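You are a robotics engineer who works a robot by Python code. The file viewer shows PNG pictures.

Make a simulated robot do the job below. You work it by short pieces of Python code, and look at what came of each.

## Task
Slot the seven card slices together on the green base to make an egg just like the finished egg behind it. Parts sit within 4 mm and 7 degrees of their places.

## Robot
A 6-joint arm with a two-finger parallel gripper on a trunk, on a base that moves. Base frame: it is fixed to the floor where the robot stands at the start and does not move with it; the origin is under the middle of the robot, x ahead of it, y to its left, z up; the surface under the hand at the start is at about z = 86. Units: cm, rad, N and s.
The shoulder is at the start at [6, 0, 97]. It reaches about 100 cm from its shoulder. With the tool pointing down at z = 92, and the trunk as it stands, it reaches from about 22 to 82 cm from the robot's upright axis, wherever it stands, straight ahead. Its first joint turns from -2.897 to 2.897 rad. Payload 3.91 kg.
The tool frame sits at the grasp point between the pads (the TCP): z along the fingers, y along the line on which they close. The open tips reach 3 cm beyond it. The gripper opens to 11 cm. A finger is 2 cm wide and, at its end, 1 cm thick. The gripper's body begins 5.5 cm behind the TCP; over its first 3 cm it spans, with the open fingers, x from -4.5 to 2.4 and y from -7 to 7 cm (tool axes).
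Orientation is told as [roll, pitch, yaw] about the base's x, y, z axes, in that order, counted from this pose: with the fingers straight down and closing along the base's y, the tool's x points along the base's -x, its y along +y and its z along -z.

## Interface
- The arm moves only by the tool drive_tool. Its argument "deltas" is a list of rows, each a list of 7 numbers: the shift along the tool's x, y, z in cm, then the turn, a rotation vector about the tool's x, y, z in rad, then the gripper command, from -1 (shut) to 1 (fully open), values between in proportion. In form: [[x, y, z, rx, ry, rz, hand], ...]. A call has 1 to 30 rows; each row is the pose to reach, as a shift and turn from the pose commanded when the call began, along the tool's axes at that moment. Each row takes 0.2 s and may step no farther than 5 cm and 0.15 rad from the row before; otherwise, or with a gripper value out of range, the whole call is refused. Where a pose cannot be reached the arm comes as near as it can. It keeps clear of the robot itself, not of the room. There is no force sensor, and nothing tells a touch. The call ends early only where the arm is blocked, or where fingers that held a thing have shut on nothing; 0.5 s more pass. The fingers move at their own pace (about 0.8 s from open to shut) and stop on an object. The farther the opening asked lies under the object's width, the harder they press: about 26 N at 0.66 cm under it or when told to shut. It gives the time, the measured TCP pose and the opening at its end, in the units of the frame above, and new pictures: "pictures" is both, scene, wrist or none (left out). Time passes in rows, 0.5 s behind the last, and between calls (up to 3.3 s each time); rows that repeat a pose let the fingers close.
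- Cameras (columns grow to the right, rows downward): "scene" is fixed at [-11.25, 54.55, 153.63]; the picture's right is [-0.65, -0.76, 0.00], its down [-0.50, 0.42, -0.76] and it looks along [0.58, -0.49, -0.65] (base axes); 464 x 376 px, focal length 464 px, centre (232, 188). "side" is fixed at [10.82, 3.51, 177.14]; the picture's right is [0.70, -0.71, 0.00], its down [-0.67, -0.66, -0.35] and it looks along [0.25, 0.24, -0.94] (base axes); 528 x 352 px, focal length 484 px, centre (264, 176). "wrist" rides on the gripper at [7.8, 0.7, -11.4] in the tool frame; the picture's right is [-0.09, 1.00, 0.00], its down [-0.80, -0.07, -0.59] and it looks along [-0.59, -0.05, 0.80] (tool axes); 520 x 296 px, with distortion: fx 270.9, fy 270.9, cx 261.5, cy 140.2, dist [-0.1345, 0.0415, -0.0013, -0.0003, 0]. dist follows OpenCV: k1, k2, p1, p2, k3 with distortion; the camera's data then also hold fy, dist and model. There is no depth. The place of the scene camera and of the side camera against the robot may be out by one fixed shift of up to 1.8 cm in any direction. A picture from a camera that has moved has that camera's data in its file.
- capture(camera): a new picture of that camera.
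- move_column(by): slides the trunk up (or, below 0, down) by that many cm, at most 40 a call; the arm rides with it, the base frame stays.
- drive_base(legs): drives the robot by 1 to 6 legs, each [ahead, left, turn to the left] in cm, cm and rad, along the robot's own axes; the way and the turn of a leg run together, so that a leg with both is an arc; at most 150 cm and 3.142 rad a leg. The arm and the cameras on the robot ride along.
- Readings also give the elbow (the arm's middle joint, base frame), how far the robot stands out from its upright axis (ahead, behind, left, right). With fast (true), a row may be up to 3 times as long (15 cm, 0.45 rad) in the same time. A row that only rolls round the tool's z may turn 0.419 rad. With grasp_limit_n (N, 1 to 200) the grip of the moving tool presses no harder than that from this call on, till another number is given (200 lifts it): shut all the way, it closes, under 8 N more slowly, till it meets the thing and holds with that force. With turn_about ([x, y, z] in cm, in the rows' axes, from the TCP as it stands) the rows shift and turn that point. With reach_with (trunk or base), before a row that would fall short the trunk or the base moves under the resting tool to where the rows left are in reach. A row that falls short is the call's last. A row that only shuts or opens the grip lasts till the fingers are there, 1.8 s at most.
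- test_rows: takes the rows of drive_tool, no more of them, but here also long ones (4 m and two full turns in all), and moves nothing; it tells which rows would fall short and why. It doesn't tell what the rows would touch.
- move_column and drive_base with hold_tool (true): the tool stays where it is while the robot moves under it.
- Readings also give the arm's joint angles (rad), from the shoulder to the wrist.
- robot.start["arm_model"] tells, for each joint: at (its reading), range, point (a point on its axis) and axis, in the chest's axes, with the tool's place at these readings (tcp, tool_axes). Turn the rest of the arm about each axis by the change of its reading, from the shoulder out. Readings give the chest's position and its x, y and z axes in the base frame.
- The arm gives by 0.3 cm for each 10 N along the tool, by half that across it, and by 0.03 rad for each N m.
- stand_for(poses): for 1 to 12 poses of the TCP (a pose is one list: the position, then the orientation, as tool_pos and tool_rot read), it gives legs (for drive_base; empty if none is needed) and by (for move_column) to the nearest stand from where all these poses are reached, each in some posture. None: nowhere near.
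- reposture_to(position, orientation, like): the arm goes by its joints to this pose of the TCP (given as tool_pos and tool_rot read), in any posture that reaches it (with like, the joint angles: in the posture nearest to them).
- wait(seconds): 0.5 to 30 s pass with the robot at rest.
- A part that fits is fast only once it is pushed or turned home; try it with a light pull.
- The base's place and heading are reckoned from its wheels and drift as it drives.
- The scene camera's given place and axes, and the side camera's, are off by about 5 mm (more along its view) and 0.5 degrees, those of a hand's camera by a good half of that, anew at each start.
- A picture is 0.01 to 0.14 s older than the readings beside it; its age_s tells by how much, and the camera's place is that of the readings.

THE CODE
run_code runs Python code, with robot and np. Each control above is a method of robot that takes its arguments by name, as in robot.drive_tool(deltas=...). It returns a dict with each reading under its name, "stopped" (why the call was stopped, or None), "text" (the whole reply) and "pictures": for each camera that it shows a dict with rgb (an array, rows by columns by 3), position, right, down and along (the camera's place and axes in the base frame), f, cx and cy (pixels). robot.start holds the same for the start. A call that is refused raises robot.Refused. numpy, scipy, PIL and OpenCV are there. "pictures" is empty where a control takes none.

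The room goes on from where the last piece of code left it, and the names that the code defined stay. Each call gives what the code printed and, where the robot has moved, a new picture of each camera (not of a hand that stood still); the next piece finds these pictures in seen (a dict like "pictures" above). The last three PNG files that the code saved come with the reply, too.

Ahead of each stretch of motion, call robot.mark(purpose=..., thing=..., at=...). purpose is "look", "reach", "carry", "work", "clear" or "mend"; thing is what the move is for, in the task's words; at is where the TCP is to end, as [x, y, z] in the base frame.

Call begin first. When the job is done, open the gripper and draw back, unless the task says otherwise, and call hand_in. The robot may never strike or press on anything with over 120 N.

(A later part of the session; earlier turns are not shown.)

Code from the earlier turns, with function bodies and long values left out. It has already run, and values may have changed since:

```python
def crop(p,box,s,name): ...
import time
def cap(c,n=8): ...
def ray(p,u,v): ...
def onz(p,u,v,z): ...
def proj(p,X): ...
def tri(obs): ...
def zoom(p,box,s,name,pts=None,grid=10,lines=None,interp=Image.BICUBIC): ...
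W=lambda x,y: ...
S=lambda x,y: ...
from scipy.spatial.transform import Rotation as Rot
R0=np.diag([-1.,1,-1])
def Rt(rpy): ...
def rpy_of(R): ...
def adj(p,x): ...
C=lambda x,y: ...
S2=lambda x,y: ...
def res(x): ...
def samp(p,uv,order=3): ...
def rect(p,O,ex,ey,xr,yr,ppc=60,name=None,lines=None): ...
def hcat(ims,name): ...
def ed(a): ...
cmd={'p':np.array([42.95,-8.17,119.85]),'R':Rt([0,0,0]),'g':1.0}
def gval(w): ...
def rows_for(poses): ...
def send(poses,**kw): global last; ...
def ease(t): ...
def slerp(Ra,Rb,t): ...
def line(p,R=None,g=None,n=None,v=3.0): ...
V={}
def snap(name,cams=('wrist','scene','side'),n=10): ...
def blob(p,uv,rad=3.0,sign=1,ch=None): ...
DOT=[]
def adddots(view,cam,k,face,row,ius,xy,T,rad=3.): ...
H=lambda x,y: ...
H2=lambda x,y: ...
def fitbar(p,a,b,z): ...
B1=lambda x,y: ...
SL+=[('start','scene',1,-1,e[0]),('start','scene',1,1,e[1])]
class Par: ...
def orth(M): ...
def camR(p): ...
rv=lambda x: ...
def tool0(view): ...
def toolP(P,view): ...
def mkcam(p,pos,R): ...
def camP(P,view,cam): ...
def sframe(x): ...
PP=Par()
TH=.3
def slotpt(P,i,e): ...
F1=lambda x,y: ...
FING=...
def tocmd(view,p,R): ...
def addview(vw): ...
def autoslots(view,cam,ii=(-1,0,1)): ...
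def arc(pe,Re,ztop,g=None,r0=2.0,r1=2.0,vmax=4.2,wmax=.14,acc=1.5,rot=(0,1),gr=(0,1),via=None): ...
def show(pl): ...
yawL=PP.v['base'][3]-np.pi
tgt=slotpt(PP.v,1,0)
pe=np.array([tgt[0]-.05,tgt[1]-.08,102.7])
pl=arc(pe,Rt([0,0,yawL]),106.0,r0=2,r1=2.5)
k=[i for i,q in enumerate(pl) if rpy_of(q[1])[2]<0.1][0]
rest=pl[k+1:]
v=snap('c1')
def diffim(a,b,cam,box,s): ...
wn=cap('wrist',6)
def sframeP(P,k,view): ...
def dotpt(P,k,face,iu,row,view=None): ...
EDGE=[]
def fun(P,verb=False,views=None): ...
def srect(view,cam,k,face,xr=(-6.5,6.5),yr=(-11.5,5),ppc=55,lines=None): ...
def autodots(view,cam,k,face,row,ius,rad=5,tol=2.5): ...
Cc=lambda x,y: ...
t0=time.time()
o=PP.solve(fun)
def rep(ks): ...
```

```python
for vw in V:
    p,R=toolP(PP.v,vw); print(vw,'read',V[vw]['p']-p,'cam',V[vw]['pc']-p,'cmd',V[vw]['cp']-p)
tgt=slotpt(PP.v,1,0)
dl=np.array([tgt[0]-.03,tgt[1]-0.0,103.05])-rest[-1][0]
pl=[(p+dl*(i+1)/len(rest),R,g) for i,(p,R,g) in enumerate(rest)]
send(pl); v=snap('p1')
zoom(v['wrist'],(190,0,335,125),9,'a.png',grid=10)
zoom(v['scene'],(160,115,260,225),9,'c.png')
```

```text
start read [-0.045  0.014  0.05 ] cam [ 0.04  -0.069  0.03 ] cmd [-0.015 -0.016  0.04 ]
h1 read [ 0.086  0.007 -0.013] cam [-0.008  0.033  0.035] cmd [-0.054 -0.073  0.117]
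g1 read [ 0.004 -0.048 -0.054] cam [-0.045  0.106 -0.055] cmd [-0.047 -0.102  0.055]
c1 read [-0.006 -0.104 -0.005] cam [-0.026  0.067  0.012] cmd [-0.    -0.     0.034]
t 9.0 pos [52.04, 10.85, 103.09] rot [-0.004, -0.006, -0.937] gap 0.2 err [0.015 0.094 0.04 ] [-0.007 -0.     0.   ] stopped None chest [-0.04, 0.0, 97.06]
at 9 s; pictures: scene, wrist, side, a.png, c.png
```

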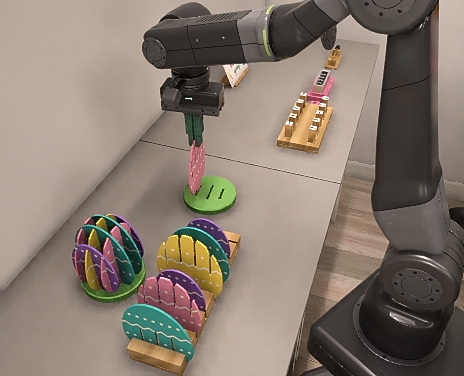

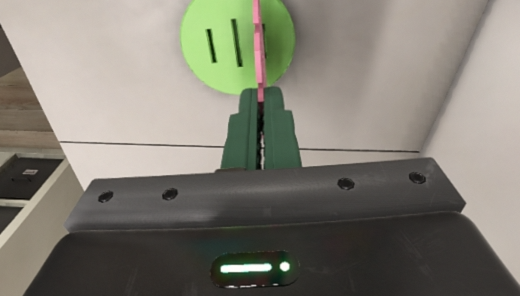

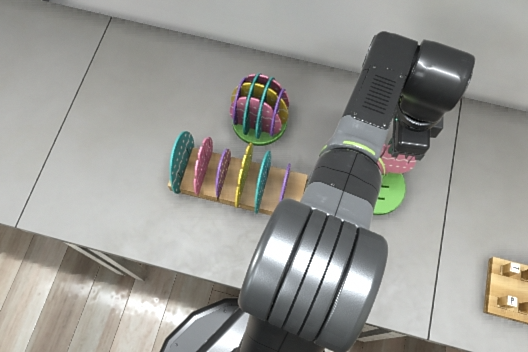

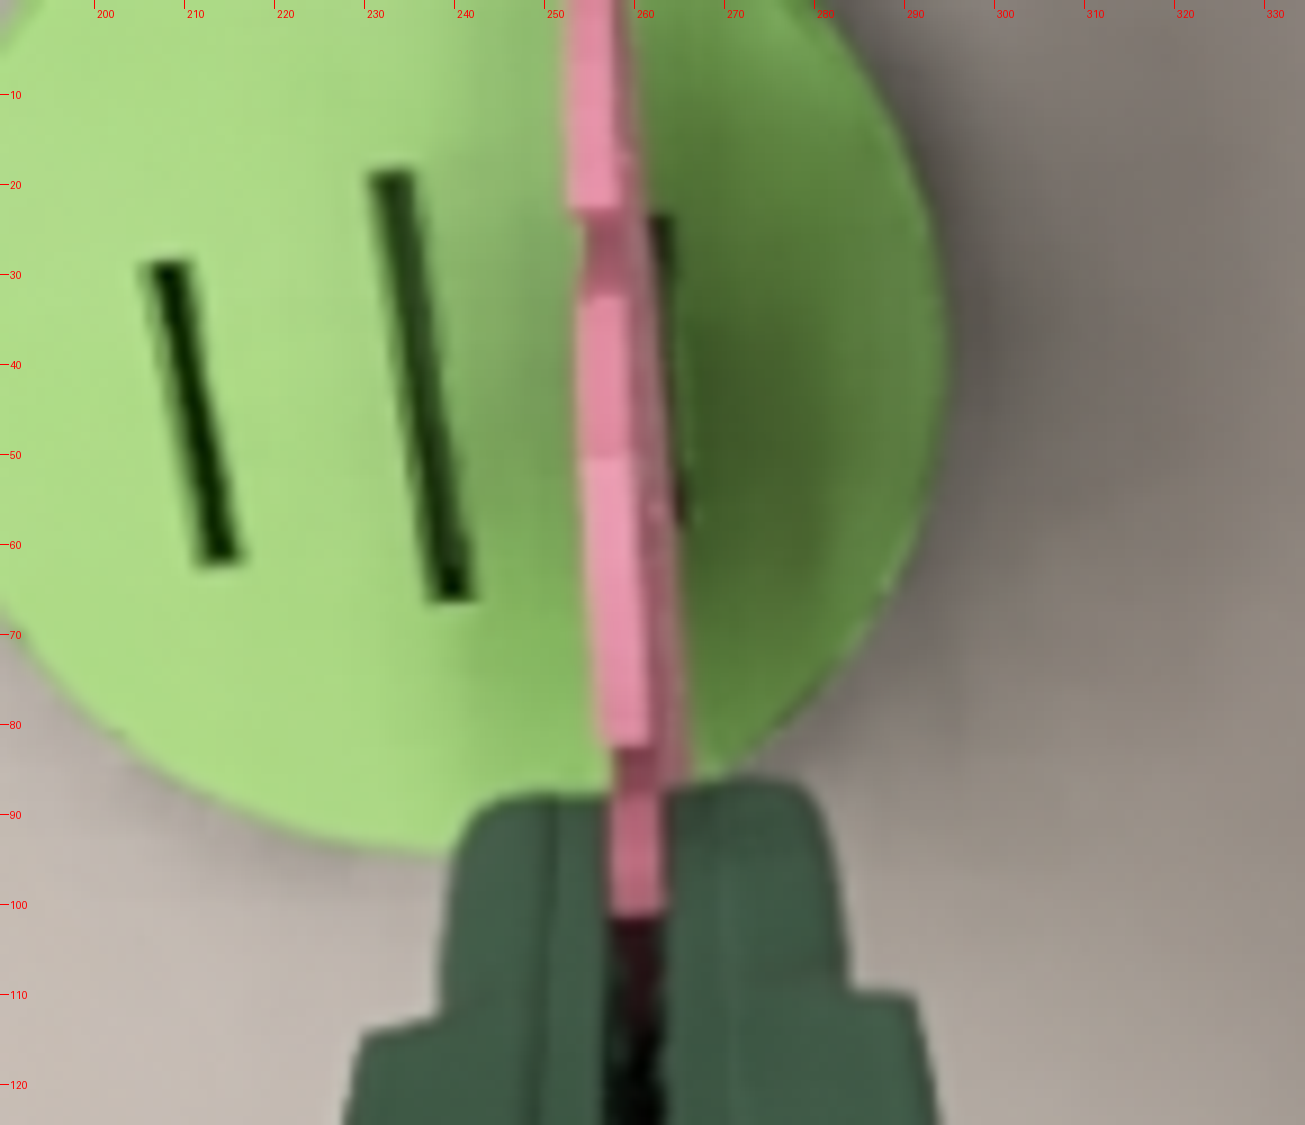

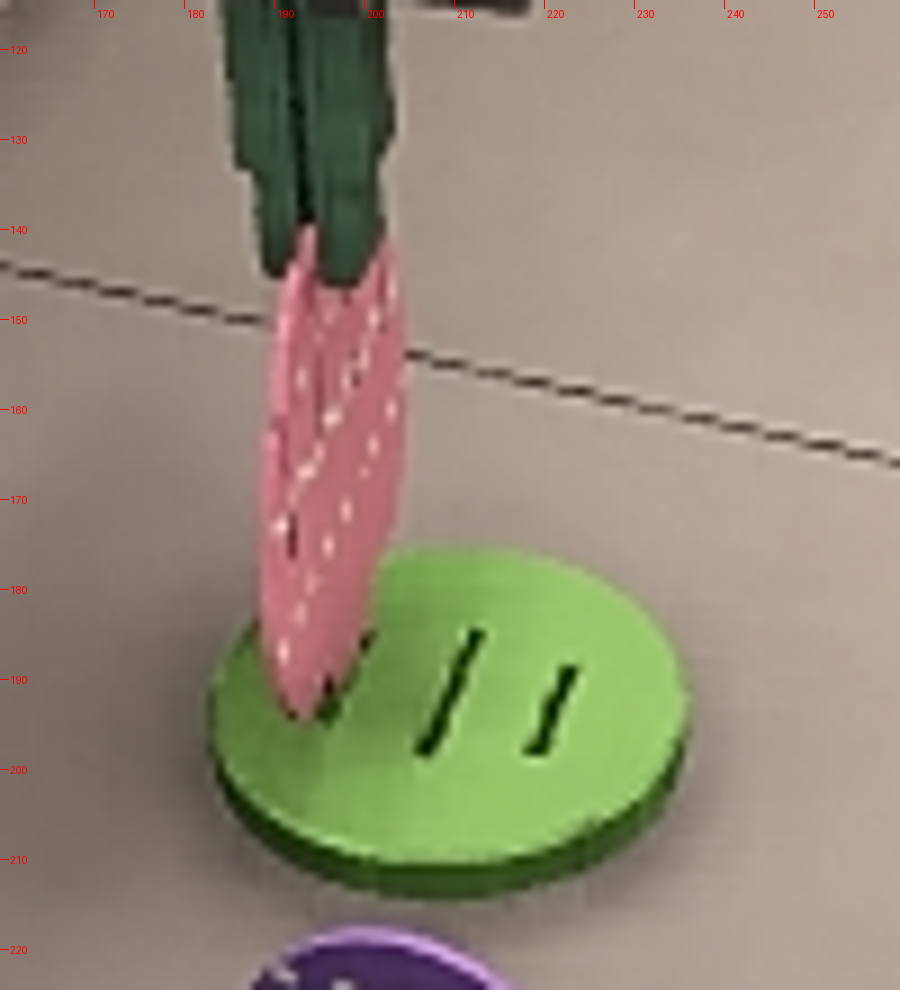

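```python
PP.add('egg',[6.0,-4.63,8.45,6.65,-9.1,-10.3],[.1,.2,.3,.5,.2,.2]); PP.add('th',[.3],[.03])
DK={'y':0,'p':2.6,'t':1.3,'v':3.9}
def outl(P,kind,phi):
    """point of the outline, phi=0 top, +-pi/2 widest, beyond that the lower part"""
    Re,h0,au,al=P['egg'][:4]; k=np.sqrt(1-(DK[kind]/Re)**2); phi=np.asarray(phi,float)
    return np.stack([Re*k*np.sin(phi),h0+k*np.cos(phi)*np.where(np.cos(phi)>0,au,al)],-1)
def s3(P,k,view,uh,face):
    O,R=sframeP(P,k,view); uh=np.asarray(uh,float)
    return O+uh[...,0,None]*R[:,0]+uh[...,1,None]*R[:,2]+np.asarray(face)[...,None]*P['th'][0]/2*R[:,1]
def poly(P,kind):
    ph=np.linspace(-np.pi,np.pi,241); q=outl(P,kind,ph); hb,ht=P['egg'][4:6]; q=q[q[:,1]>=hb]
    if kind in'yp':
        t=2.35 if kind=='y' else 1.65
        q=np.vstack([q,[[t,hb],[t,ht],[-t,ht],[-t,hb]]])
    return np.vstack([q,q[:1]])
def findedge(p,uv,n,R=2.5,wid=1.0,win=1.4,mode='rgb'):
    s_=np.arange(-R-2,R+2.01,.1); t=np.stack([-n[:,1],n[:,0]],1); out=[];amp=[]
    I=np.mean([samp(p,uv[:,None]+s_[None,:,None]*n[:,None]+a*t[:,None],3) for a in np.linspace(-wid,wid,5)],0)
    if mode=='lum': I=(I@[.3,.59,.11])[...,None]
    Gd=np.gradient(I,.1,axis=1); M=np.linalg.norm(Gd,axis=2)
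    for g_,m in zip(Gd,M):
        j=np.argmax(m*(np.abs(s_)<=R)); dr=g_[j]/(m[j]+1e-9); gg=np.clip(g_@dr,0,None); c=s_[j]
        for it in range(4):
            wt=gg*np.clip((win-np.abs(s_-c))*3+.5,0,1); c=(wt*s_).sum()/(wt.sum()+1e-9)
        out.append(c); amp.append(m[j])
    return np.array(out),np.array(amp)
def addedge(view,cam,name,fn,dfn,sd=.3,R=2.,minamp=8,wid=1.,mode='rgb',mask=None,win=1.4):
    """fn(P,idx): 3D points; dfn(P,idx): the same moved a little along the edge"""
    c=camP(PP.v,view,cam); al=slice(None); a=proj(c,fn(PP.v,al))+PP.v['pp']; t=proj(c,dfn(PP.v,al))+PP.v['pp']-a
    t/=np.linalg.norm(t,axis=1)[:,None]; n=np.stack([t[:,1],-t[:,0]],1)
    Hh,Ww=V[view][cam]['rgb'].shape[:2]
    ok=(a[:,0]>3)&(a[:,0]<Ww-4)&(a[:,1]>2)&(a[:,1]<Hh-4)
    if mask is not None: ok&=mask(a)
    off,amp=findedge(V[view][cam],a,n,R,wid,win,mode); ok&=(amp>minamp)&(np.abs(off)<R)
    EDGE[:]=[E for E in EDGE if (E['view'],E['cam'],E['name'])!=(view,cam,name)]
    idx=np.where(ok)[0]
    if len(idx): EDGE.append(dict(view=view,cam=cam,name=name,fn=lambda P:fn(P,idx),uv=(a+off[:,None]*n)[idx],n=n[idx],sd=sd))
def arcedge(view,cam,k,kind,face,ph,name=None,**kw):
    ph=np.asarray(ph,float)
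    addedge(view,cam,name or 'arc%s_%d_%.1f'%(k,face,ph[0]),lambda P,i:s3(P,k,view,outl(P,kind,ph[i]),face),lambda P,i:s3(P,k,view,outl(P,kind,ph[i]+.002),face),**kw)
def botedge(view,cam,k,face,us,j,**kw):
    us=np.asarray(us,float); f=lambda P,u:s3(P,k,view,np.stack([u,0*u+P['egg'][j]],1),face)
    addedge(view,cam,'bot%s_%d_%d'%(k,face,j),lambda P,i:f(P,us[i]),lambda P,i:f(P,us[i]+.01),**kw)
def phi_u(kind,u): 
    Re=PP.v['egg'][0]; return np.arcsin(np.asarray(u)/np.sqrt(Re**2-DK[kind]**2))
def over(view,cam,box,s,items=(),name=None,slots=True):
    c=camP(PP.v,view,cam); P=PP.v; L=[]
    for k,kind in items:
        for f in(-1,1): L.append(proj(c,s3(P,k,view,poly(P,kind),f))+P['pp'])
    if slots:
        nn=ed(P['base'][3]-np.pi/2)
        for i in(-1,0,1): L.append(proj(c,np.array([slotpt(P,i,e)+.19*f*nn for e,f in((-1,-1),(-1,1),(1,1),(1,-1),(-1,-1))]))+P['pp'])
    pts=[E['uv'] for E in EDGE if (E['view'],E['cam'])==(view,cam)]+[np.reshape(D[-1],(1,2)) for D in DOT+SL if D[:2]==(view,cam)]
    return zoom(V[view][cam],box,s,name,pts=np.vstack(pts) if pts else None,lines=L)
addview('p1'); autoslots('p1','wrist',(-1,0)); autoslots('p1','scene',(-1,0))
o=PP.solve(fun)
# outline of the egg from face-on views
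arcedge('g1','wrist',2,'t',-1,np.linspace(-.9,.4,14)); arcedge('g1','wrist',2,'t',1,np.linspace(-.9,.4,14)); arcedge('g1','wrist',2,'t',-1,np.linspace(1.1,2.0,8),sd=.5)
arcedge('h1','wrist',2,'t',-1,np.linspace(-.5,.4,10)); arcedge('h1','wrist',2,'t',1,np.linspace(-.5,.4,10))
arcedge('g1','wrist',1,'v',-1,np.linspace(-1.0,.7,12)); arcedge('g1','wrist',1,'v',1,np.linspace(-1.0,.7,12))
arcedge('h1','wrist',4,'v',-1,np.linspace(-.9,.3,10)); arcedge('h1','wrist',4,'v',1,np.linspace(-.9,.3,10))
arcedge('start','scene',6,'t',1,np.linspace(1.2,2.0,8),sd=.5);arcedge('start','scene',6,'t',-1,np.linspace(-1.7,.5,16),sd=.5)
arcedge('c1','scene','H0','p',1,np.linspace(1.3,2.3,10),sd=.4); arcedge('c1','scene','H0','p',-1,np.linspace(-1.8,-1.1,8),sd=.4)
botedge('c1','scene','H0',1,np.linspace(-.0,1.1,4),5); botedge('c1','scene','H0',1,np.linspace(2.2,3.2,4),4)
arcedge('p1','scene','H0','p',-1,np.linspace(1.3,2.3,10),sd=.4); arcedge('p1','scene','H0','p',1,np.linspace(-2.1,-1.1,10),sd=.4)
def heldwrist(view,k,kind,R=2.):
    m=lambda a:a[:,1]<83
    if kind in'yp':
        arcedge(view,'wrist',k,kind,-1,phi_u(kind,np.r_[np.linspace(-5.2,-4.4,4),np.linspace(-3.0,-1.9,6)]),name='topL',mask=m,R=R)
        arcedge(view,'wrist',k,kind,1,phi_u(kind,np.linspace(-3.0,-1.9,6)),name='topR',mask=m,R=1.3,sd=.5)
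        t=2.0 if kind=='y' else 1.3
        botedge(view,'wrist',k,1,np.linspace(-t,t,8),5,R=R*.7,mask=m); botedge(view,'wrist',k,1,np.r_[-3.4,-3.,2.6,3.0,3.4],4,R=R*.7,mask=m)
    else:
        arcedge(view,'wrist',k,kind,-1,np.linspace(-1.3,-.1,16),name='topL',mask=m,R=R)
        arcedge(view,'wrist',k,kind,1,np.linspace(-.9,-.1,10),name='topR',mask=m,R=1.3,sd=.5)
heldwrist('c1','H0','p')
o=PP.solve(fun); print(o.cost); fun(PP.v,True)
rep(['he','scene','Tp1','base','slot','pp','SH0','egg','th'])
def bframe(P): # x along the slots as the hand faces them, y across
    b=P['base']; return b[:3],rv([0,0,b[3]-np.pi])
def inbase(k,view,uh):
    O,R=bframe(PP.v); return (s3(PP.v,k,view,uh,0)-O)@R
print(inbase('H0','p1',[[0,-10.3],[-1.65,-10.3],[1.65,-10.3],[0,0]]))
hcat([over('p1','wrist',(200,0,290,110),9,[('H0','p')]),over('c1','wrist',(190,0,290,125),8,[('H0','p')])],'a.png')
hcat([over('p1','scene',(175,130,245,220),11,[('H0','p')]),over('c1','scene',(175,130,245,220),11,[('H0','p')])],'b.png')
```

```text
-1 3.485 0.349
0 4.894 0.058
-1 3.402 0.402
0 4.816 0.07
188.98655045491378
g1 wrist 2 dots [[-0.02, -0.07], [-0.12, 0.02], [-0.08, 0.23], [-0.02, 0.02], [-0.07, 0.01], [0.01, -0.01], [0.01, 0.03], [-0.06, 0.23], [0.02, -0.45], [0.04, 0.17]]
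g1 wrist arc2_-1_-0.9 13 mean 0.08 rms 0.12
g1 wrist arc2_1_-0.9 14 mean -0.03 rms 0.16
g1 wrist arc2_-1_1.1 8 mean -0.06 rms 0.18
h1 wrist arc2_-1_-0.5 10 mean 0.07 rms 0.10
h1 wrist arc2_1_-0.5 10 mean -0.12 rms 0.14
g1 wrist arc1_-1_-1.0 11 mean -0.07 rms 0.36
g1 wrist arc1_1_-1.0 11 mean 0.03 rms 0.20
h1 wrist arc4_-1_-0.9 9 mean -0.99 rms 1.88
h1 wrist arc4_1_-0.9 10 mean 0.06 rms 0.13
start scene arc6_1_1.2 8 mean -0.02 rms 0.67
start scene arc6_-1_-1.7 16 mean 0.10 rms 0.81
c1 scene arcH0_1_1.3 10 mean -0.01 rms 0.23
c1 scene arcH0_-1_-1.8 8 mean -0.47 rms 0.93
c1 scene botH0_1_5 4 mean -0.27 rms 0.80
c1 scene botH0_1_4 4 mean -0.01 rms 0.04
p1 scene arcH0_-1_1.3 9 mean 0.42 rms 0.74
p1 scene arcH0_1_-2.1 8 mean 0.34 rms 0.67
c1 wrist topL 9 mean -0.02 rms 0.14
c1 wrist topR 6 mean 0.01 rms 0.15
c1 wrist botH0_1_5 8 mean 0.10 rms 0.34
c1 wrist botH0_1_4 4 mean -0.05 rms 0.05
he [0.0929, -0.042, -0.1608, -0.0004, -0.0014, -0.0017] +- [0.049 0.04  0.06  0.002 0.002 0.002]
scene [0.2153, 0.3958, 0.4162, 0.0006, -0.0031, -0.0068] +- [0.144 0.166 0.147 0.002 0.002 0.002]
Tp1 [-0.021, -0.0229, 0.0118, -0.0006, 0.0007, 0.0008] +- [0.039 0.04  0.046 0.001 0.001 0.001]
base [50.039, 9.2331, 87.4922, 2.2045] +- [0.047 0.041 0.078 0.003]
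slot [2.5991, 1.7367, 2.4457] +- [0.004 0.008 0.011]
pp [-0.1031, -0.1648] +- [0.424 0.427]
SH0 [0.0576, -0.006, -4.5295, 0.0038, -0.0007, -0.0036] +- [0.053 0.021 0.078 0.003 0.002 0.004]
egg [5.9013, -4.93, 8.7708, 6.6133, -9.1417, -10.365] +- [0.019 0.075 0.081 0.298 0.062 0.069]
th [0.319] +- [0.004]
[[ 0.045  2.5    0.754]
 [-1.605  2.491  0.741]
 [ 1.694  2.509  0.768]
 [-0.04   2.532 11.054]]
at 9 s; pictures: a.png, b.png
```

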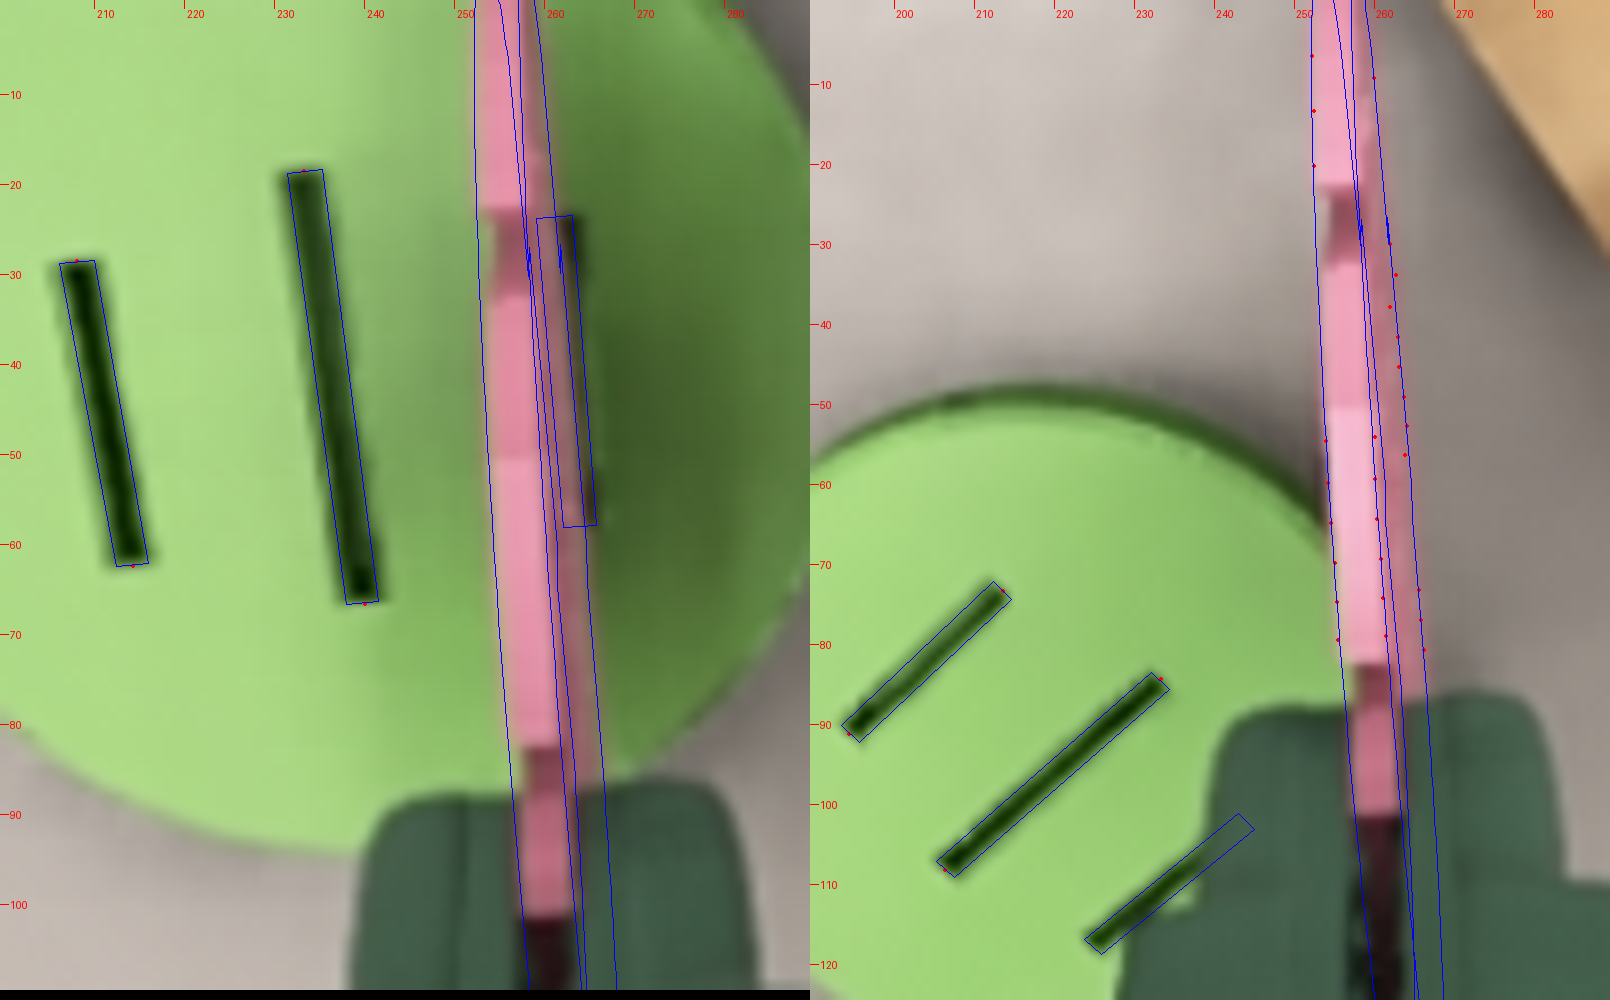

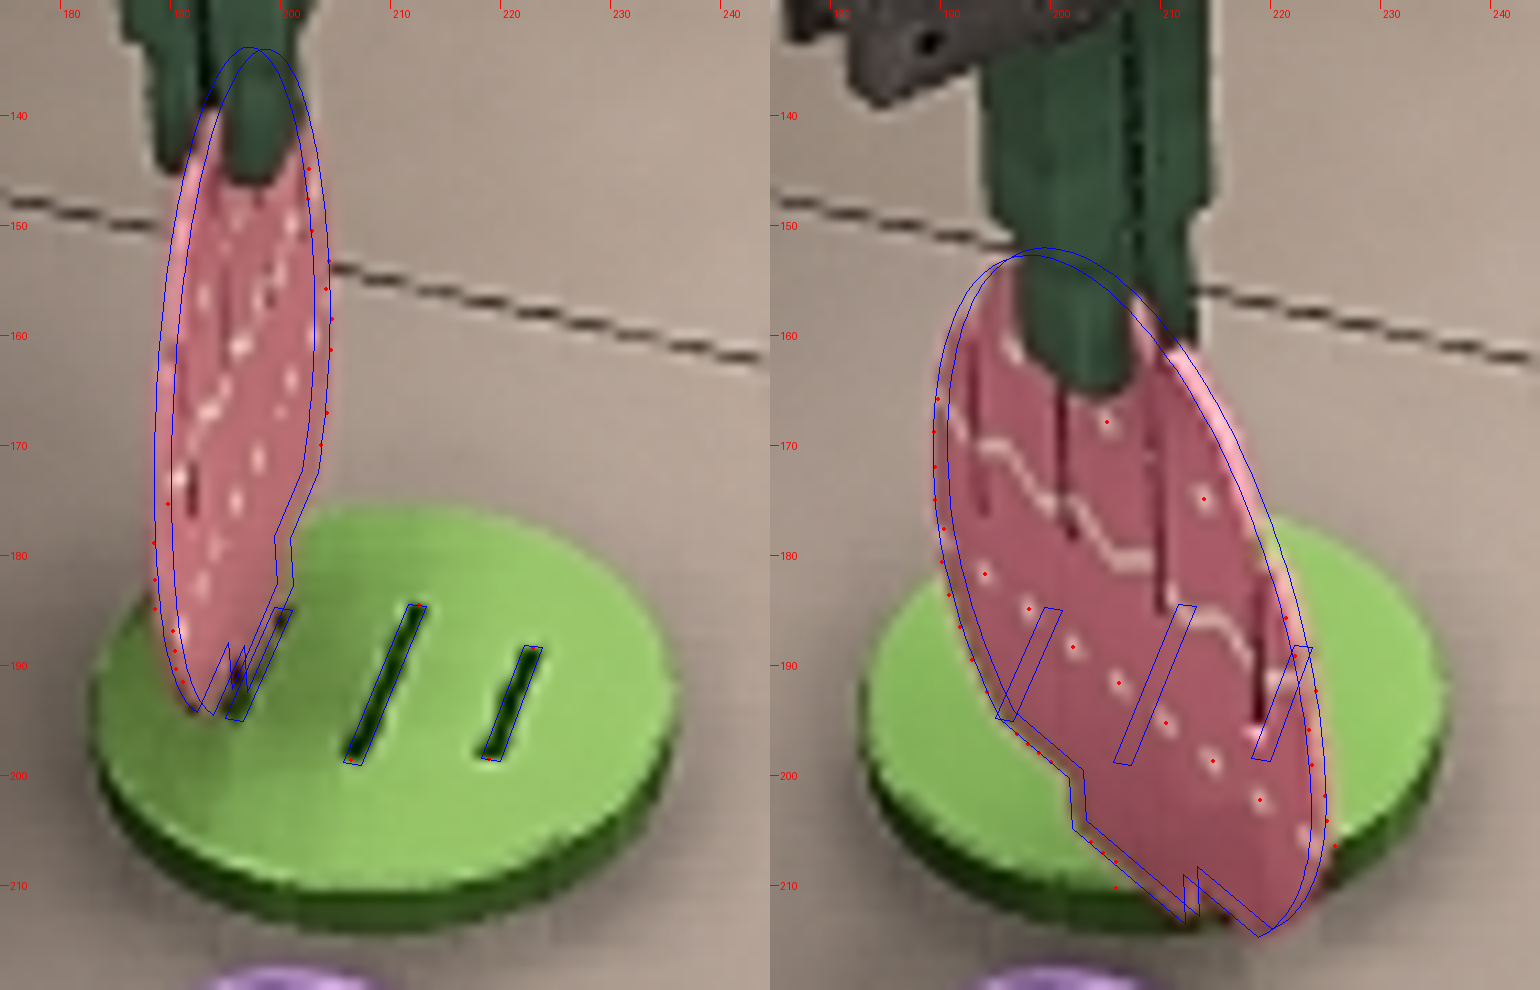

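```python
def cmd_for(view,k,Ot,Rtg,gain=1.0):
    """command that takes the held slice to origin Ot and axes Rtg"""
    O,R=sframeP(PP.v,k,view); p,Rr=toolP(PP.v,view)
    D=rv(gain*Rot.from_matrix(Rtg@R.T).as_rotvec())
    hb=-9.5; b=O+hb*R[:,2]; bt=Ot+hb*Rtg[:,2]
    return tocmd(view,bt+D@(p-b),D@Rr)
Ob,Rb=bframe(PP.v)
pc,Rc=cmd_for('p1','H0',Ob+Rb@[0,2.6,10.36+.05],Rb,.8)
print(pc-cmd['p'],rpy_of(Rc))
send(line(pc,Rc,n=3)); v=snap('p1b')
def quick(vw,slots,free=()):
    addview(vw); autoslots(vw,'wrist',slots)
    o=PP.solve(lambda P:fun(P,views=[vw]),free=['T'+vw,*free]); return o
quick('p1b',(-1,0)); print(PP.v['Tp1b'])
print(inbase('H0','p1b',[[0,-10.36],[-1.65,-10.36],[1.65,-10.36],[0,0]]))
hcat([over('p1b','wrist',(200,0,290,110),9,[('H0','p')]),over('p1b','scene',(175,130,245,220),11,[('H0','p')])],'a.png')
```

```text
[ 0.083 -0.007 -0.643] [ 0.003  0.007 -0.942]
t 9.9 pos [52.18, 10.64, 102.32] rot [0.002, 0.005, -0.944] gap 0.2 err [ 0.073 -0.11  -0.087] [-0.002 -0.001 -0.002] stopped None chest [-0.04, 0.0, 97.06]
-1 3.461 0.327
0 4.878 0.438
[-0.042  0.052 -0.007  0.001  0.001 -0.   ]
[[-0.002  2.591 -0.097]
 [-1.652  2.6   -0.088]
 [ 1.648  2.583 -0.106]
 [ 0.054  2.554 10.263]]
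at 10 s; pictures: scene, wrist, side, a.png
```

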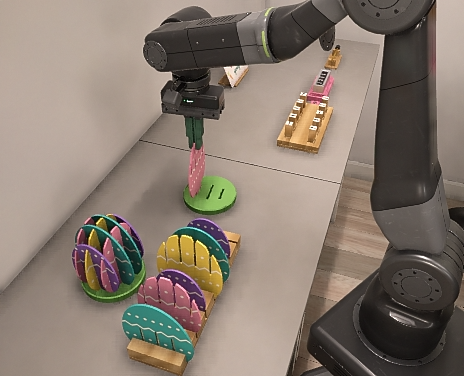

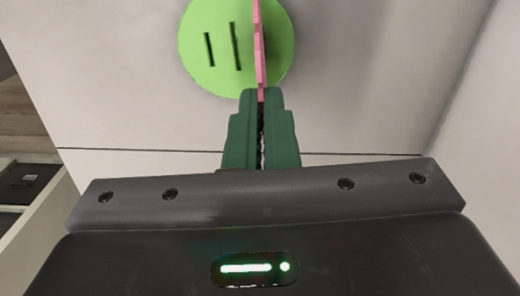

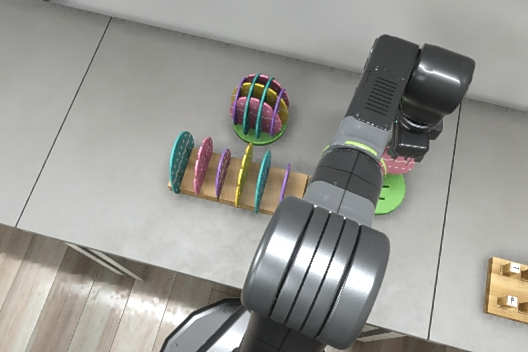

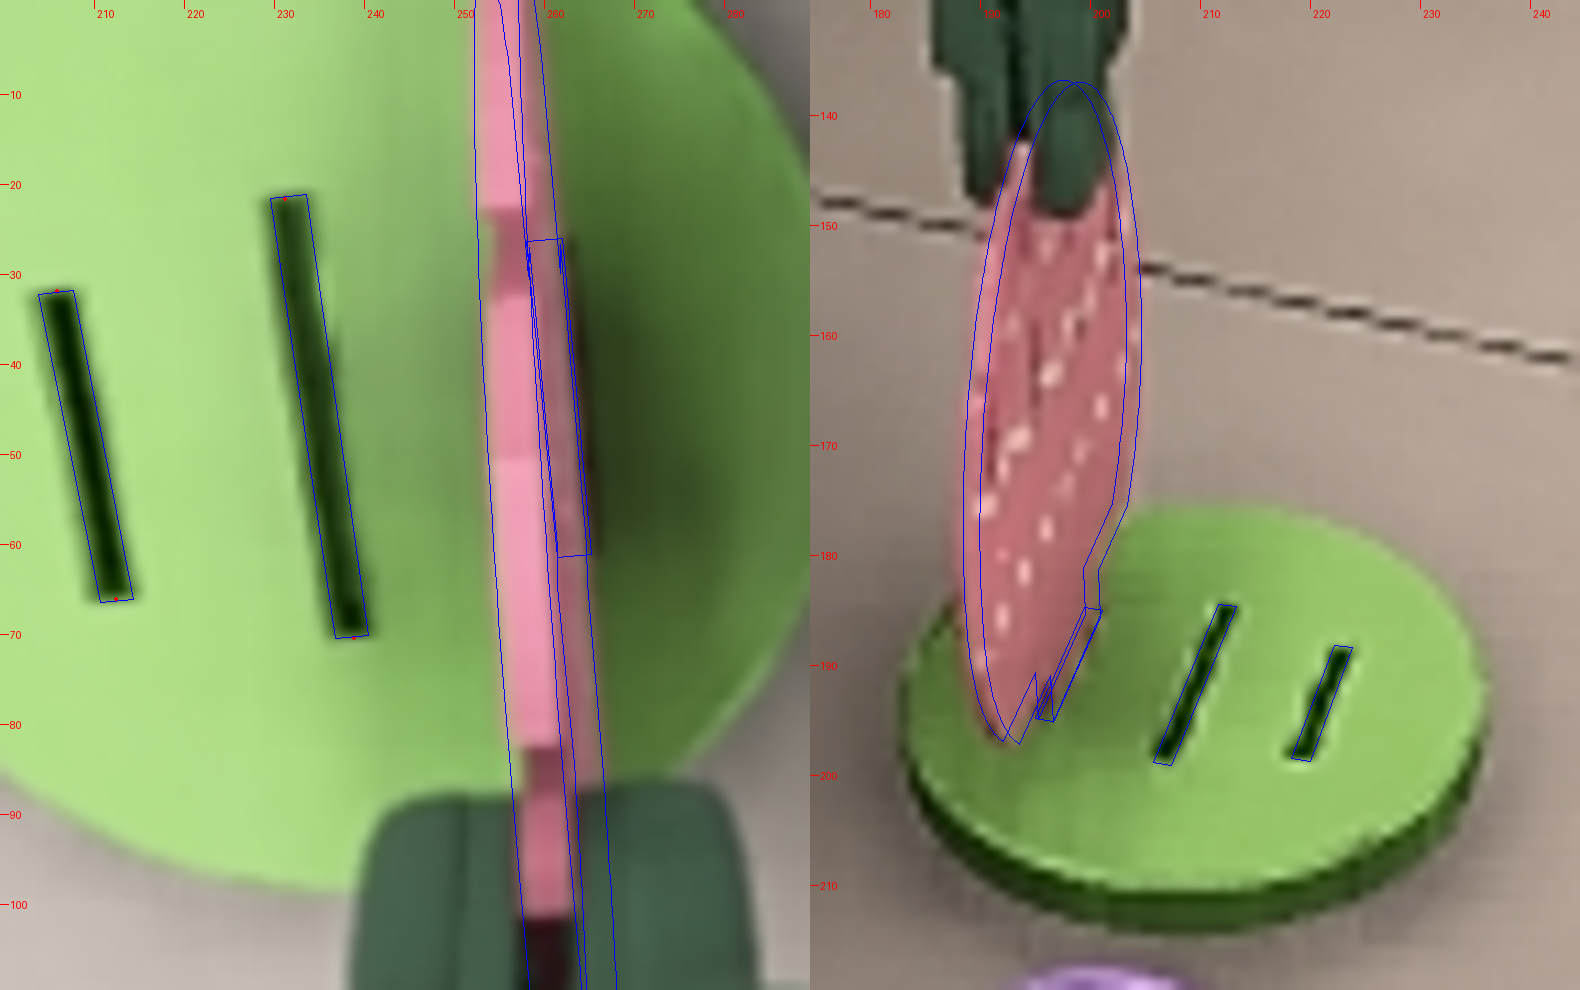

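```python
robot.mark(purpose='work',thing='pink card slice',at=[float(x) for x in cmd['p']-[0,0,1.3]])
send(line(cmd['p']-[0,0,1.3],n=4)); v=snap('p1c')
quick('p1c',(-1,0)); print(PP.v['Tp1c'])
print(inbase('H0','p1c',[[0,-10.36],[-1.65,-10.36],[1.65,-10.36],[0,0]]))
hcat([over('p1c','wrist',(200,0,290,110),9,[('H0','p')]),over('p1c','scene',(175,130,245,220),11,[('H0','p')])],'a.png')
```

```text
t 10.9 pos [52.13, 10.63, 101.11] rot [0.002, 0.005, -0.944] gap 0.2 err [ 0.023 -0.12   0.003] [-0.002 -0.001 -0.002] stopped None chest [-0.05, 0.0, 97.06]
-1 3.468 0.353
0 4.868 0.459
[ 0.056  0.019  0.012  0.    -0.001  0.   ]
[[-0.019  2.619 -1.225]
 [-1.668  2.628 -1.219]
 [ 1.631  2.61  -1.231]
 [ 0.018  2.597  9.135]]
at 11 s; pictures: scene, wrist, side, a.png
```

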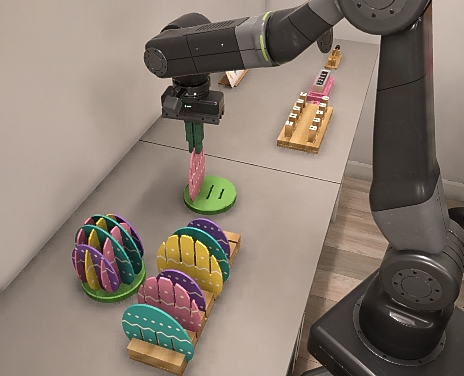

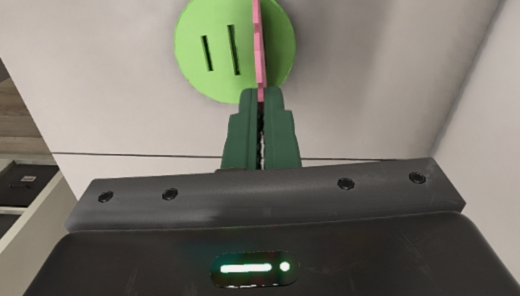

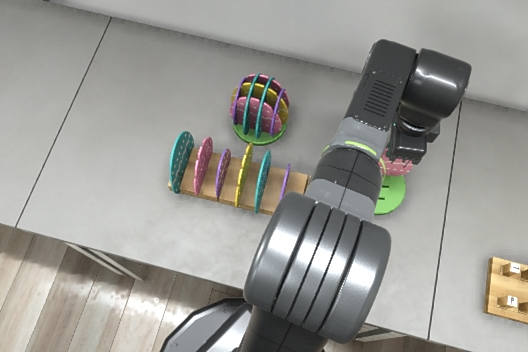

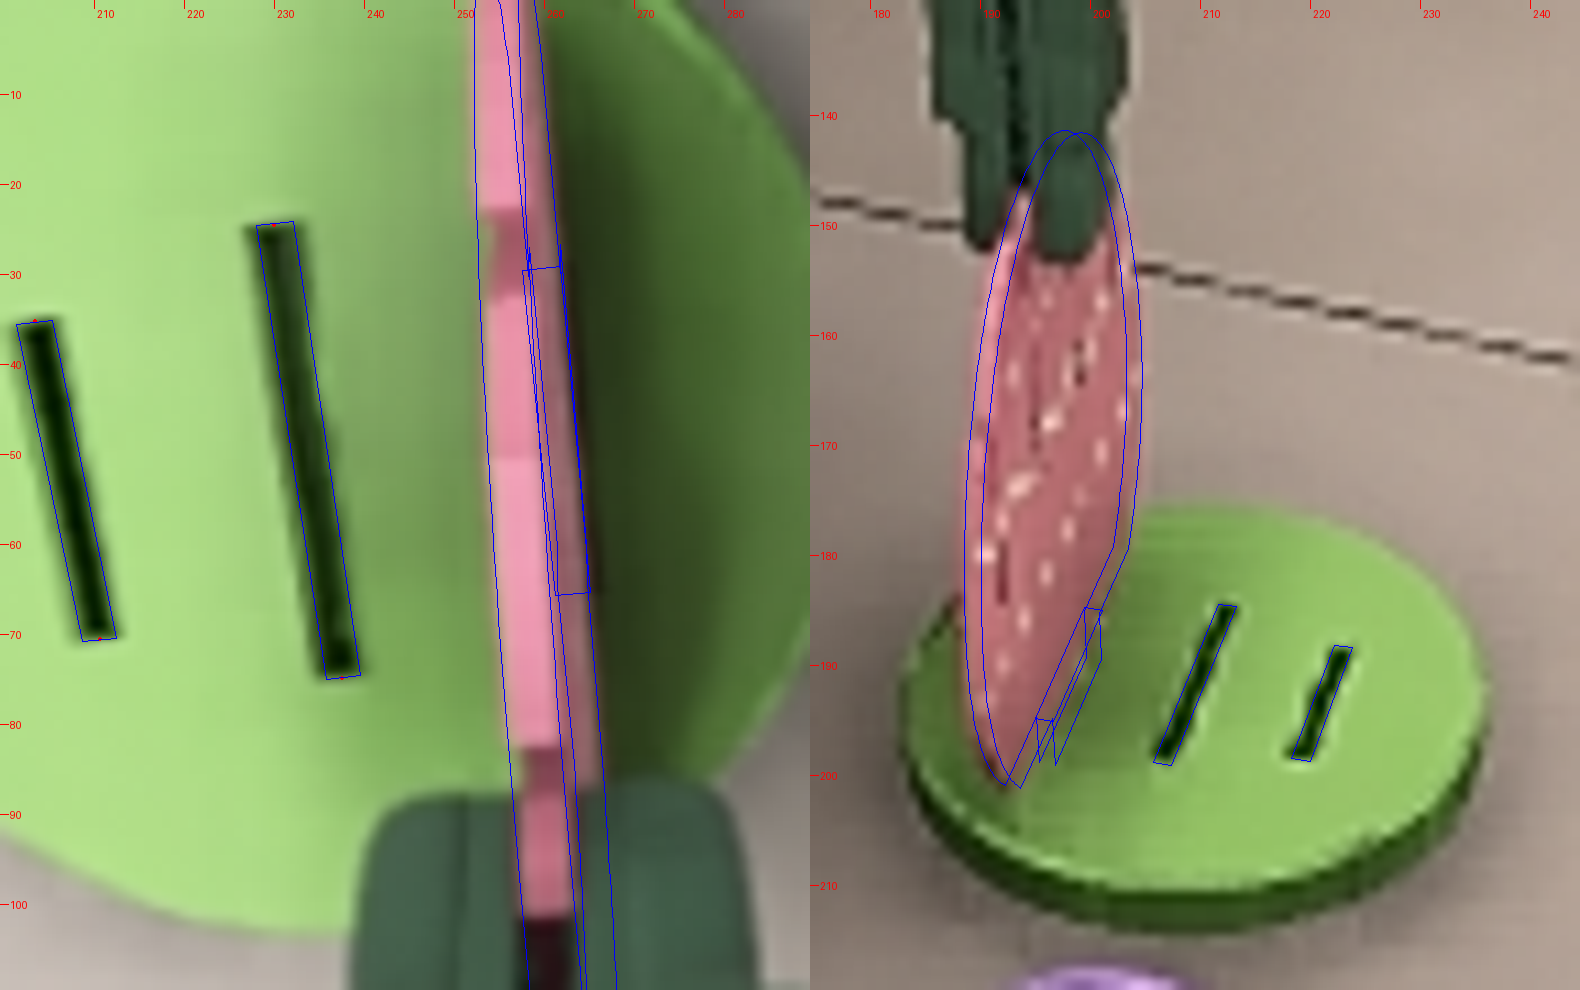

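```python
o=PP.solve(fun); print(o.cost)
for vw in V:
    p,R=toolP(PP.v,vw); print(vw,'read',V[vw]['p']-p,'cam',V[vw]['pc']-p,'cmd',V[vw]['cp']-p,Rot.from_matrix(V[vw]['cR']@R.T).as_rotvec())
rep(['he','base','rack','egg','S3','S5'])
def rackpt(k):
    O,R=sframe(PP.v['S%d'%k]); return O+R[:,2]*(87.8-O[2])
def top(kind): return outl(PP.v,kind,0.)[1]
def chain(*fs):
    """plan pieces one after another without moving"""
    keep=dict(cmd); out=[]
    for f in fs:
        pl=f(); out+=pl; cmd['p'],cmd['R'],cmd['g']=pl[-1]
    cmd.update(keep); return out
OFF=np.array([-.03,-.05,.06])
b=rackpt(3); pg=np.array([b[0],b[1],PP.v['S3'][2]+top('y')+.5]); print(pg)
robot.mark(purpose='clear',thing='pink card slice',at=[float(x) for x in cmd['p']+[0,0,4]])
send([(cmd['p'],cmd['R'],gval(1.6))])
robot.mark(purpose='reach',thing='yellow card slice',at=[float(x) for x in pg])
pl=arc(pg+OFF,Rt([0,0,.524]),107.5,g=gval(2.6),r0=2.5,r1=2.2); show(pl)
send(pl); v=snap('g2')
zoom(v['wrist'],(0,0,520,200),3.4,'a.png',grid=20)
zoom(v['scene'],(140,130,260,300),6,'c.png')
```

```text
193.79412048576853
start read [-0.049  0.011  0.054] cam [ 0.036 -0.072  0.033] cmd [-0.019 -0.019  0.044] [-0.001 -0.001  0.   ]
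h1 read [ 0.089  0.004 -0.005] cam [-0.005  0.03   0.044] cmd [-0.051 -0.076  0.125] [ 0.002 -0.003 -0.003]
g1 read [-0.002 -0.045 -0.051] cam [-0.052  0.108 -0.051] cmd [-0.054 -0.1    0.058] [-0.003  0.002  0.004]
c1 read [-0.011 -0.108  0.003] cam [-0.032  0.063  0.02 ] cmd [-0.006 -0.004  0.042] [ 0.002 -0.001  0.003]
p1 read [0.019 0.032 0.014] cam [ 0.027  0.053 -0.039] cmd [ 0.004 -0.062 -0.026] [ 0.005  0.001 -0.002]
p1b read [ 0.073 -0.049  0.033] cam [ 0.015 -0.018 -0.024] cmd [0.    0.06  0.119] [-0.003 -0.     0.004]
p1c read [ 0.01  -0.124 -0.049] cam [-0.117  0.123  0.021] cmd [-0.012 -0.004 -0.052] [-0.    -0.     0.004]
he [0.0976, -0.0316, -0.1757, -0.0002, -0.001, -0.0014] +- [0.049 0.039 0.059 0.002 0.002 0.002]
base [50.0252, 9.215, 87.4875, 2.2039] +- [0.036 0.034 0.073 0.003]
rack [37.6637, 17.8112, 0.5252, 4.0017] +- [0.068 0.054 0.003 0.008]
egg [5.9012, -4.9299, 8.7708, 6.6188, -9.143, -10.3662] +- [0.019 0.075 0.081 0.298 0.062 0.069]
S3 [31.8059, 27.9266, 97.0901, 0.5278, 0.0322, 0.0005] +- [0.052 0.044 0.068 0.003 0.003 0.002]
S5 [27.7965, 34.8343, 97.0807, 0.5255, 0.0341, 0.0013] +- [0.063 0.054 0.071 0.003 0.004 0.002]
[ 31.651  28.183 101.431]
t 11.7 pos [52.28, 10.9, 100.99] rot [0.0, 0.005, -0.944] gap 1.59 err [ 0.173  0.15  -0.117] [-0.003  0.001 -0.002] stopped None chest [-0.04, 0.0, 97.05]
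[ 52.107  10.75  102.001] -0.942 1.6
[ 52.107  10.75  104.331] -0.942 1.6
[ 50.947  11.735 106.884] -0.859 1.66
[ 49.026  13.364 107.419] -0.721 1.75
[ 47.105  14.994 107.5  ] -0.584 1.84
[ 45.185  16.624 107.5  ] -0.446 1.94
[ 43.264  18.253 107.5  ] -0.309 2.03
[ 41.344  19.883 107.5  ] -0.172 2.13
[ 39.423  21.513 107.5  ] -0.034 2.22
[ 37.502  23.142 107.5  ] 0.103 2.31
[ 35.582  24.772 107.489] 0.241 2.41
[ 33.661  26.402 107.257] 0.378 2.5
[ 31.95   27.854 106.32 ] 0.501 2.58
[ 31.621  28.133 103.792] 0.524 2.6
[ 31.621  28.133 102.141] 0.524 2.6
[ 31.621  28.133 101.491] 0.524 2.6
t 15.3 pos [31.56, 28.1, 101.51] rot [0.001, 0.006, 0.524] gap 2.66 err [-0.061 -0.033  0.019] [-0.002  0.006 -0.   ] stopped None chest [0.04, 0.03, 97.1]
at 15 s; pictures: scene, wrist, side, a.png, c.png
```

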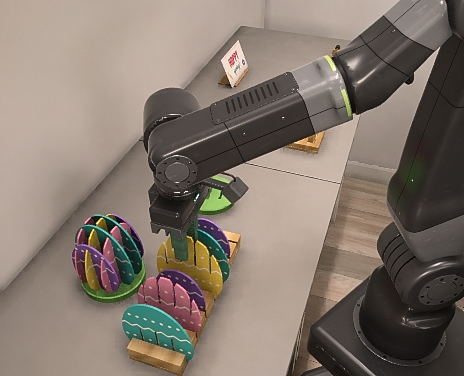

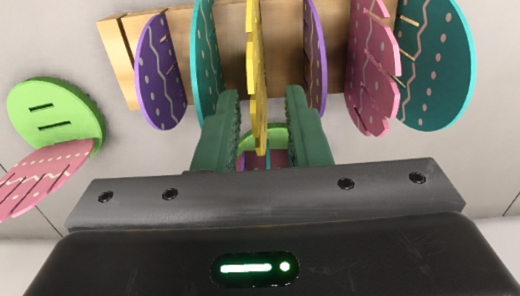

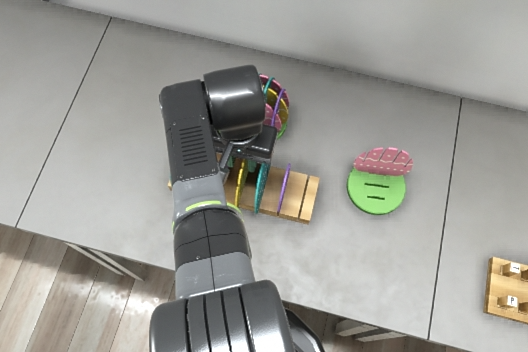

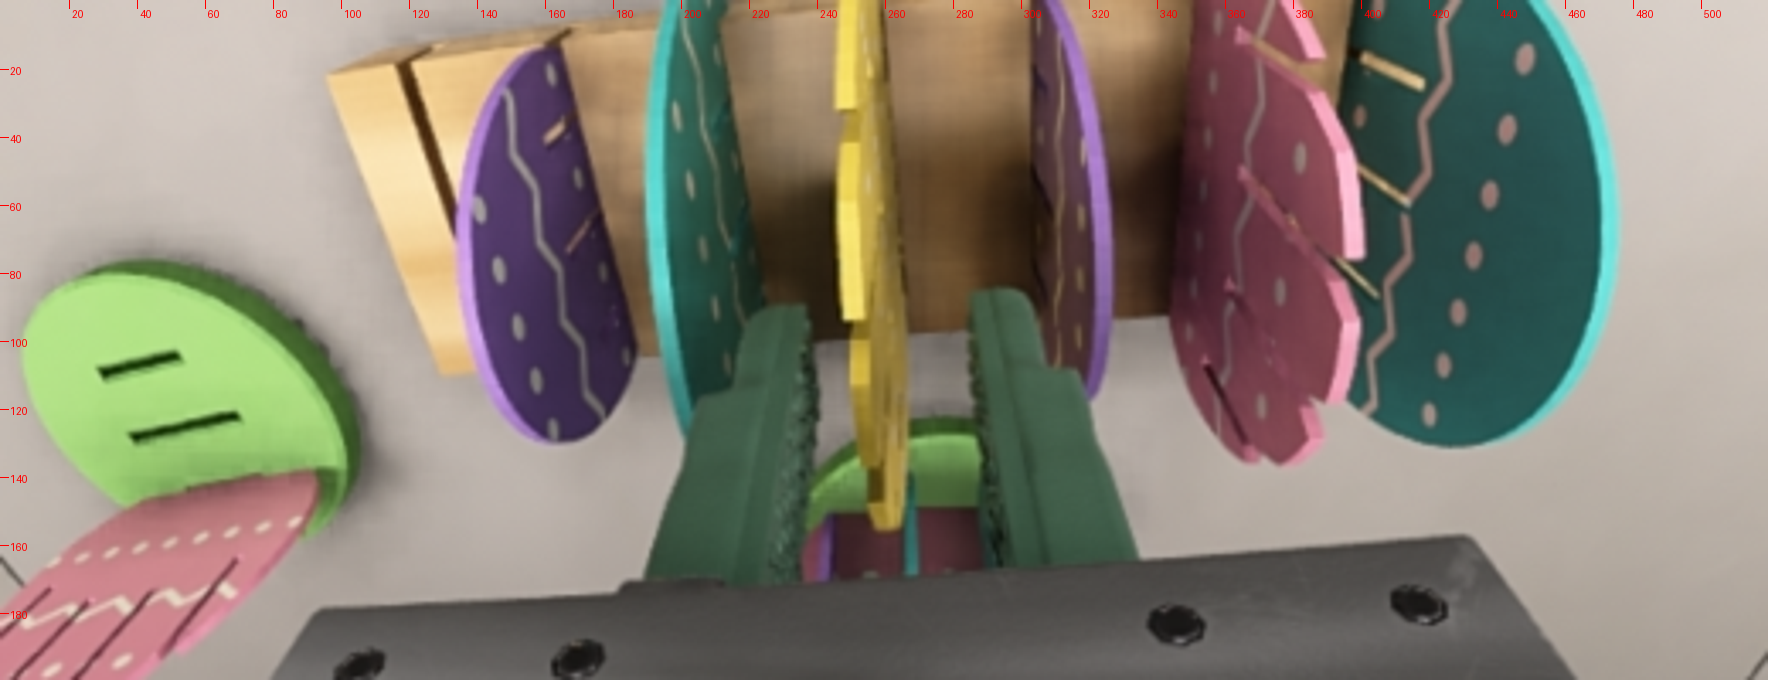

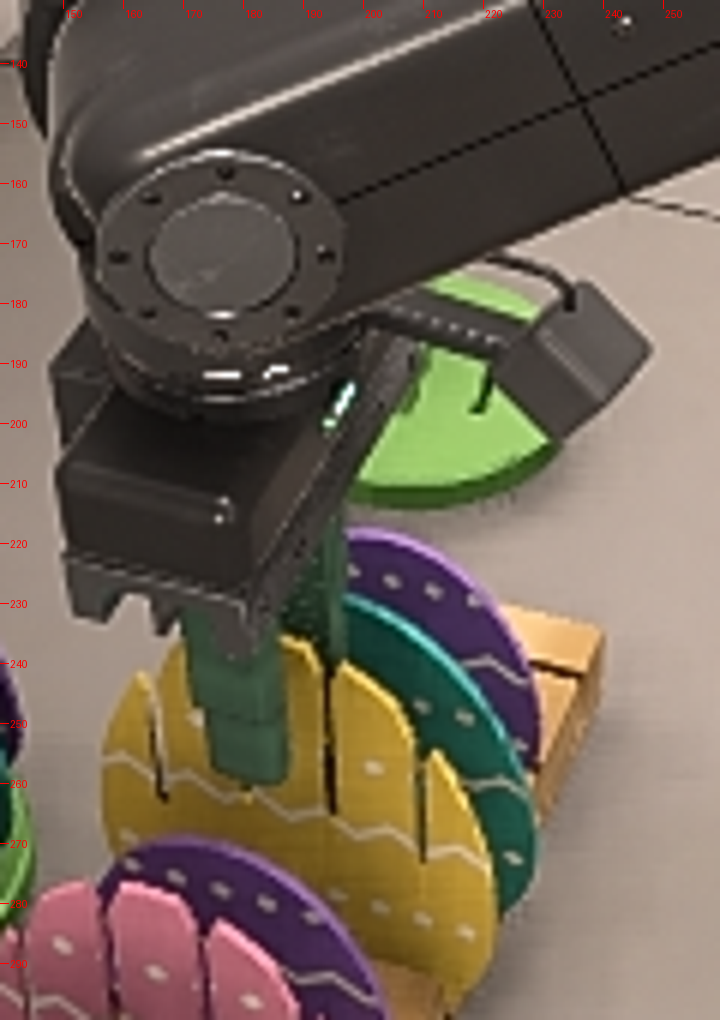

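```python
addview('g2'); 
autodots('g2','wrist',6,-1,1,range(-3,4),7,4); autodots('g2','wrist',6,-1,0,[-1],4,4)
autodots('g2','wrist',5,-1,1,[-2,0,2],6,4); autodots('g2','wrist',1,1,1,[-1,0,1],6,4); autodots('g2','wrist',1,1,0,[-3,-1,1],4,4)
PP.solve(lambda P:fun(P,views=['g2']),free=['Tg2'])
autoslots('g2','wrist',(-1,0))
def addplaced(k,x,y,yaw=0,h=9.14):
    Ob,Rb=bframe(PP.v); O=Ob+Rb@[x,y,h]
    PP.add('S'+k,[*O,PP.v['base'][3]-np.pi+yaw,0,0],[.5,.5,.1,.02,.06,.005])
def report(k,view=None):
    q=inbase(k,view,[[0,-9.14],[0,0],[-4,0],[4,0]]); print(k,'foot',q[0],'dot row',q[1],'lean',(q[1]-q[0])/9.14,'u',(q[3]-q[2])/8)
addplaced('A',0,2.6)
adddots('g2','wrist','A',-1,0,range(4,-5,-1),[(55,561),(83,555),(111,551),(141,546),(171,541),(201,536),(232,531),(263,526),(294,521)],H,3)
adddots('g2','wrist','A',-1,1,[-2],[(123,661)],H,4)
o=PP.solve(fun); print(o.cost); fun(PP.v,True,['g2'])
rep(['he','Tg2','base','rack','SA','pp']); report('A')
p,R=toolP(PP.v,'g2'); print(p,rpy_of(R),rackpt(3),(rackpt(3)-p)@R@R0)
hcat([over('g2','wrist',(0,70,120,230),6,[('A','p')]),over('g2','side',(340,135,425,220),11,[('A','p')])],'a.png')
```

```text
-1 3.472 0.271
0 4.861 0.361
skip g2 wrist A 3 0 [-0.249  0.802]
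204.54390628943182
he [0.063, -0.0395, -0.1719, -0.0007, 0.0005, -0.0016] +- [0.044 0.036 0.053 0.001 0.002 0.002]
Tg2 [-0.0055, 0.0106, -0.0429, 0.0, 0.0013, 0.0001] +- [0.032 0.031 0.03  0.001 0.001 0.001]
base [50.0239, 9.2196, 87.4868, 2.2045] +- [0.034 0.032 0.063 0.002]
rack [37.6707, 17.8184, 0.5247, 3.9997] +- [0.065 0.048 0.002 0.007]
SA [52.2172, 10.8025, 96.6451, -0.9422, -0.0037, 0.0037] +- [0.073 0.047 0.066 0.003 0.004 0.002]
pp [-0.0484, -0.201] +- [0.393 0.409]
A foot [-0.01   2.671  0.018] dot row [0.023 2.705 9.158] lean [0.004 0.004 1.   ] u [ 1.    -0.005 -0.004]
[ 31.566  28.169 101.417] [0.004 0.007 0.525] [31.667 28.184 87.805] [  0.196  -0.088 -13.611]
at 15 s; pictures: a.png
```

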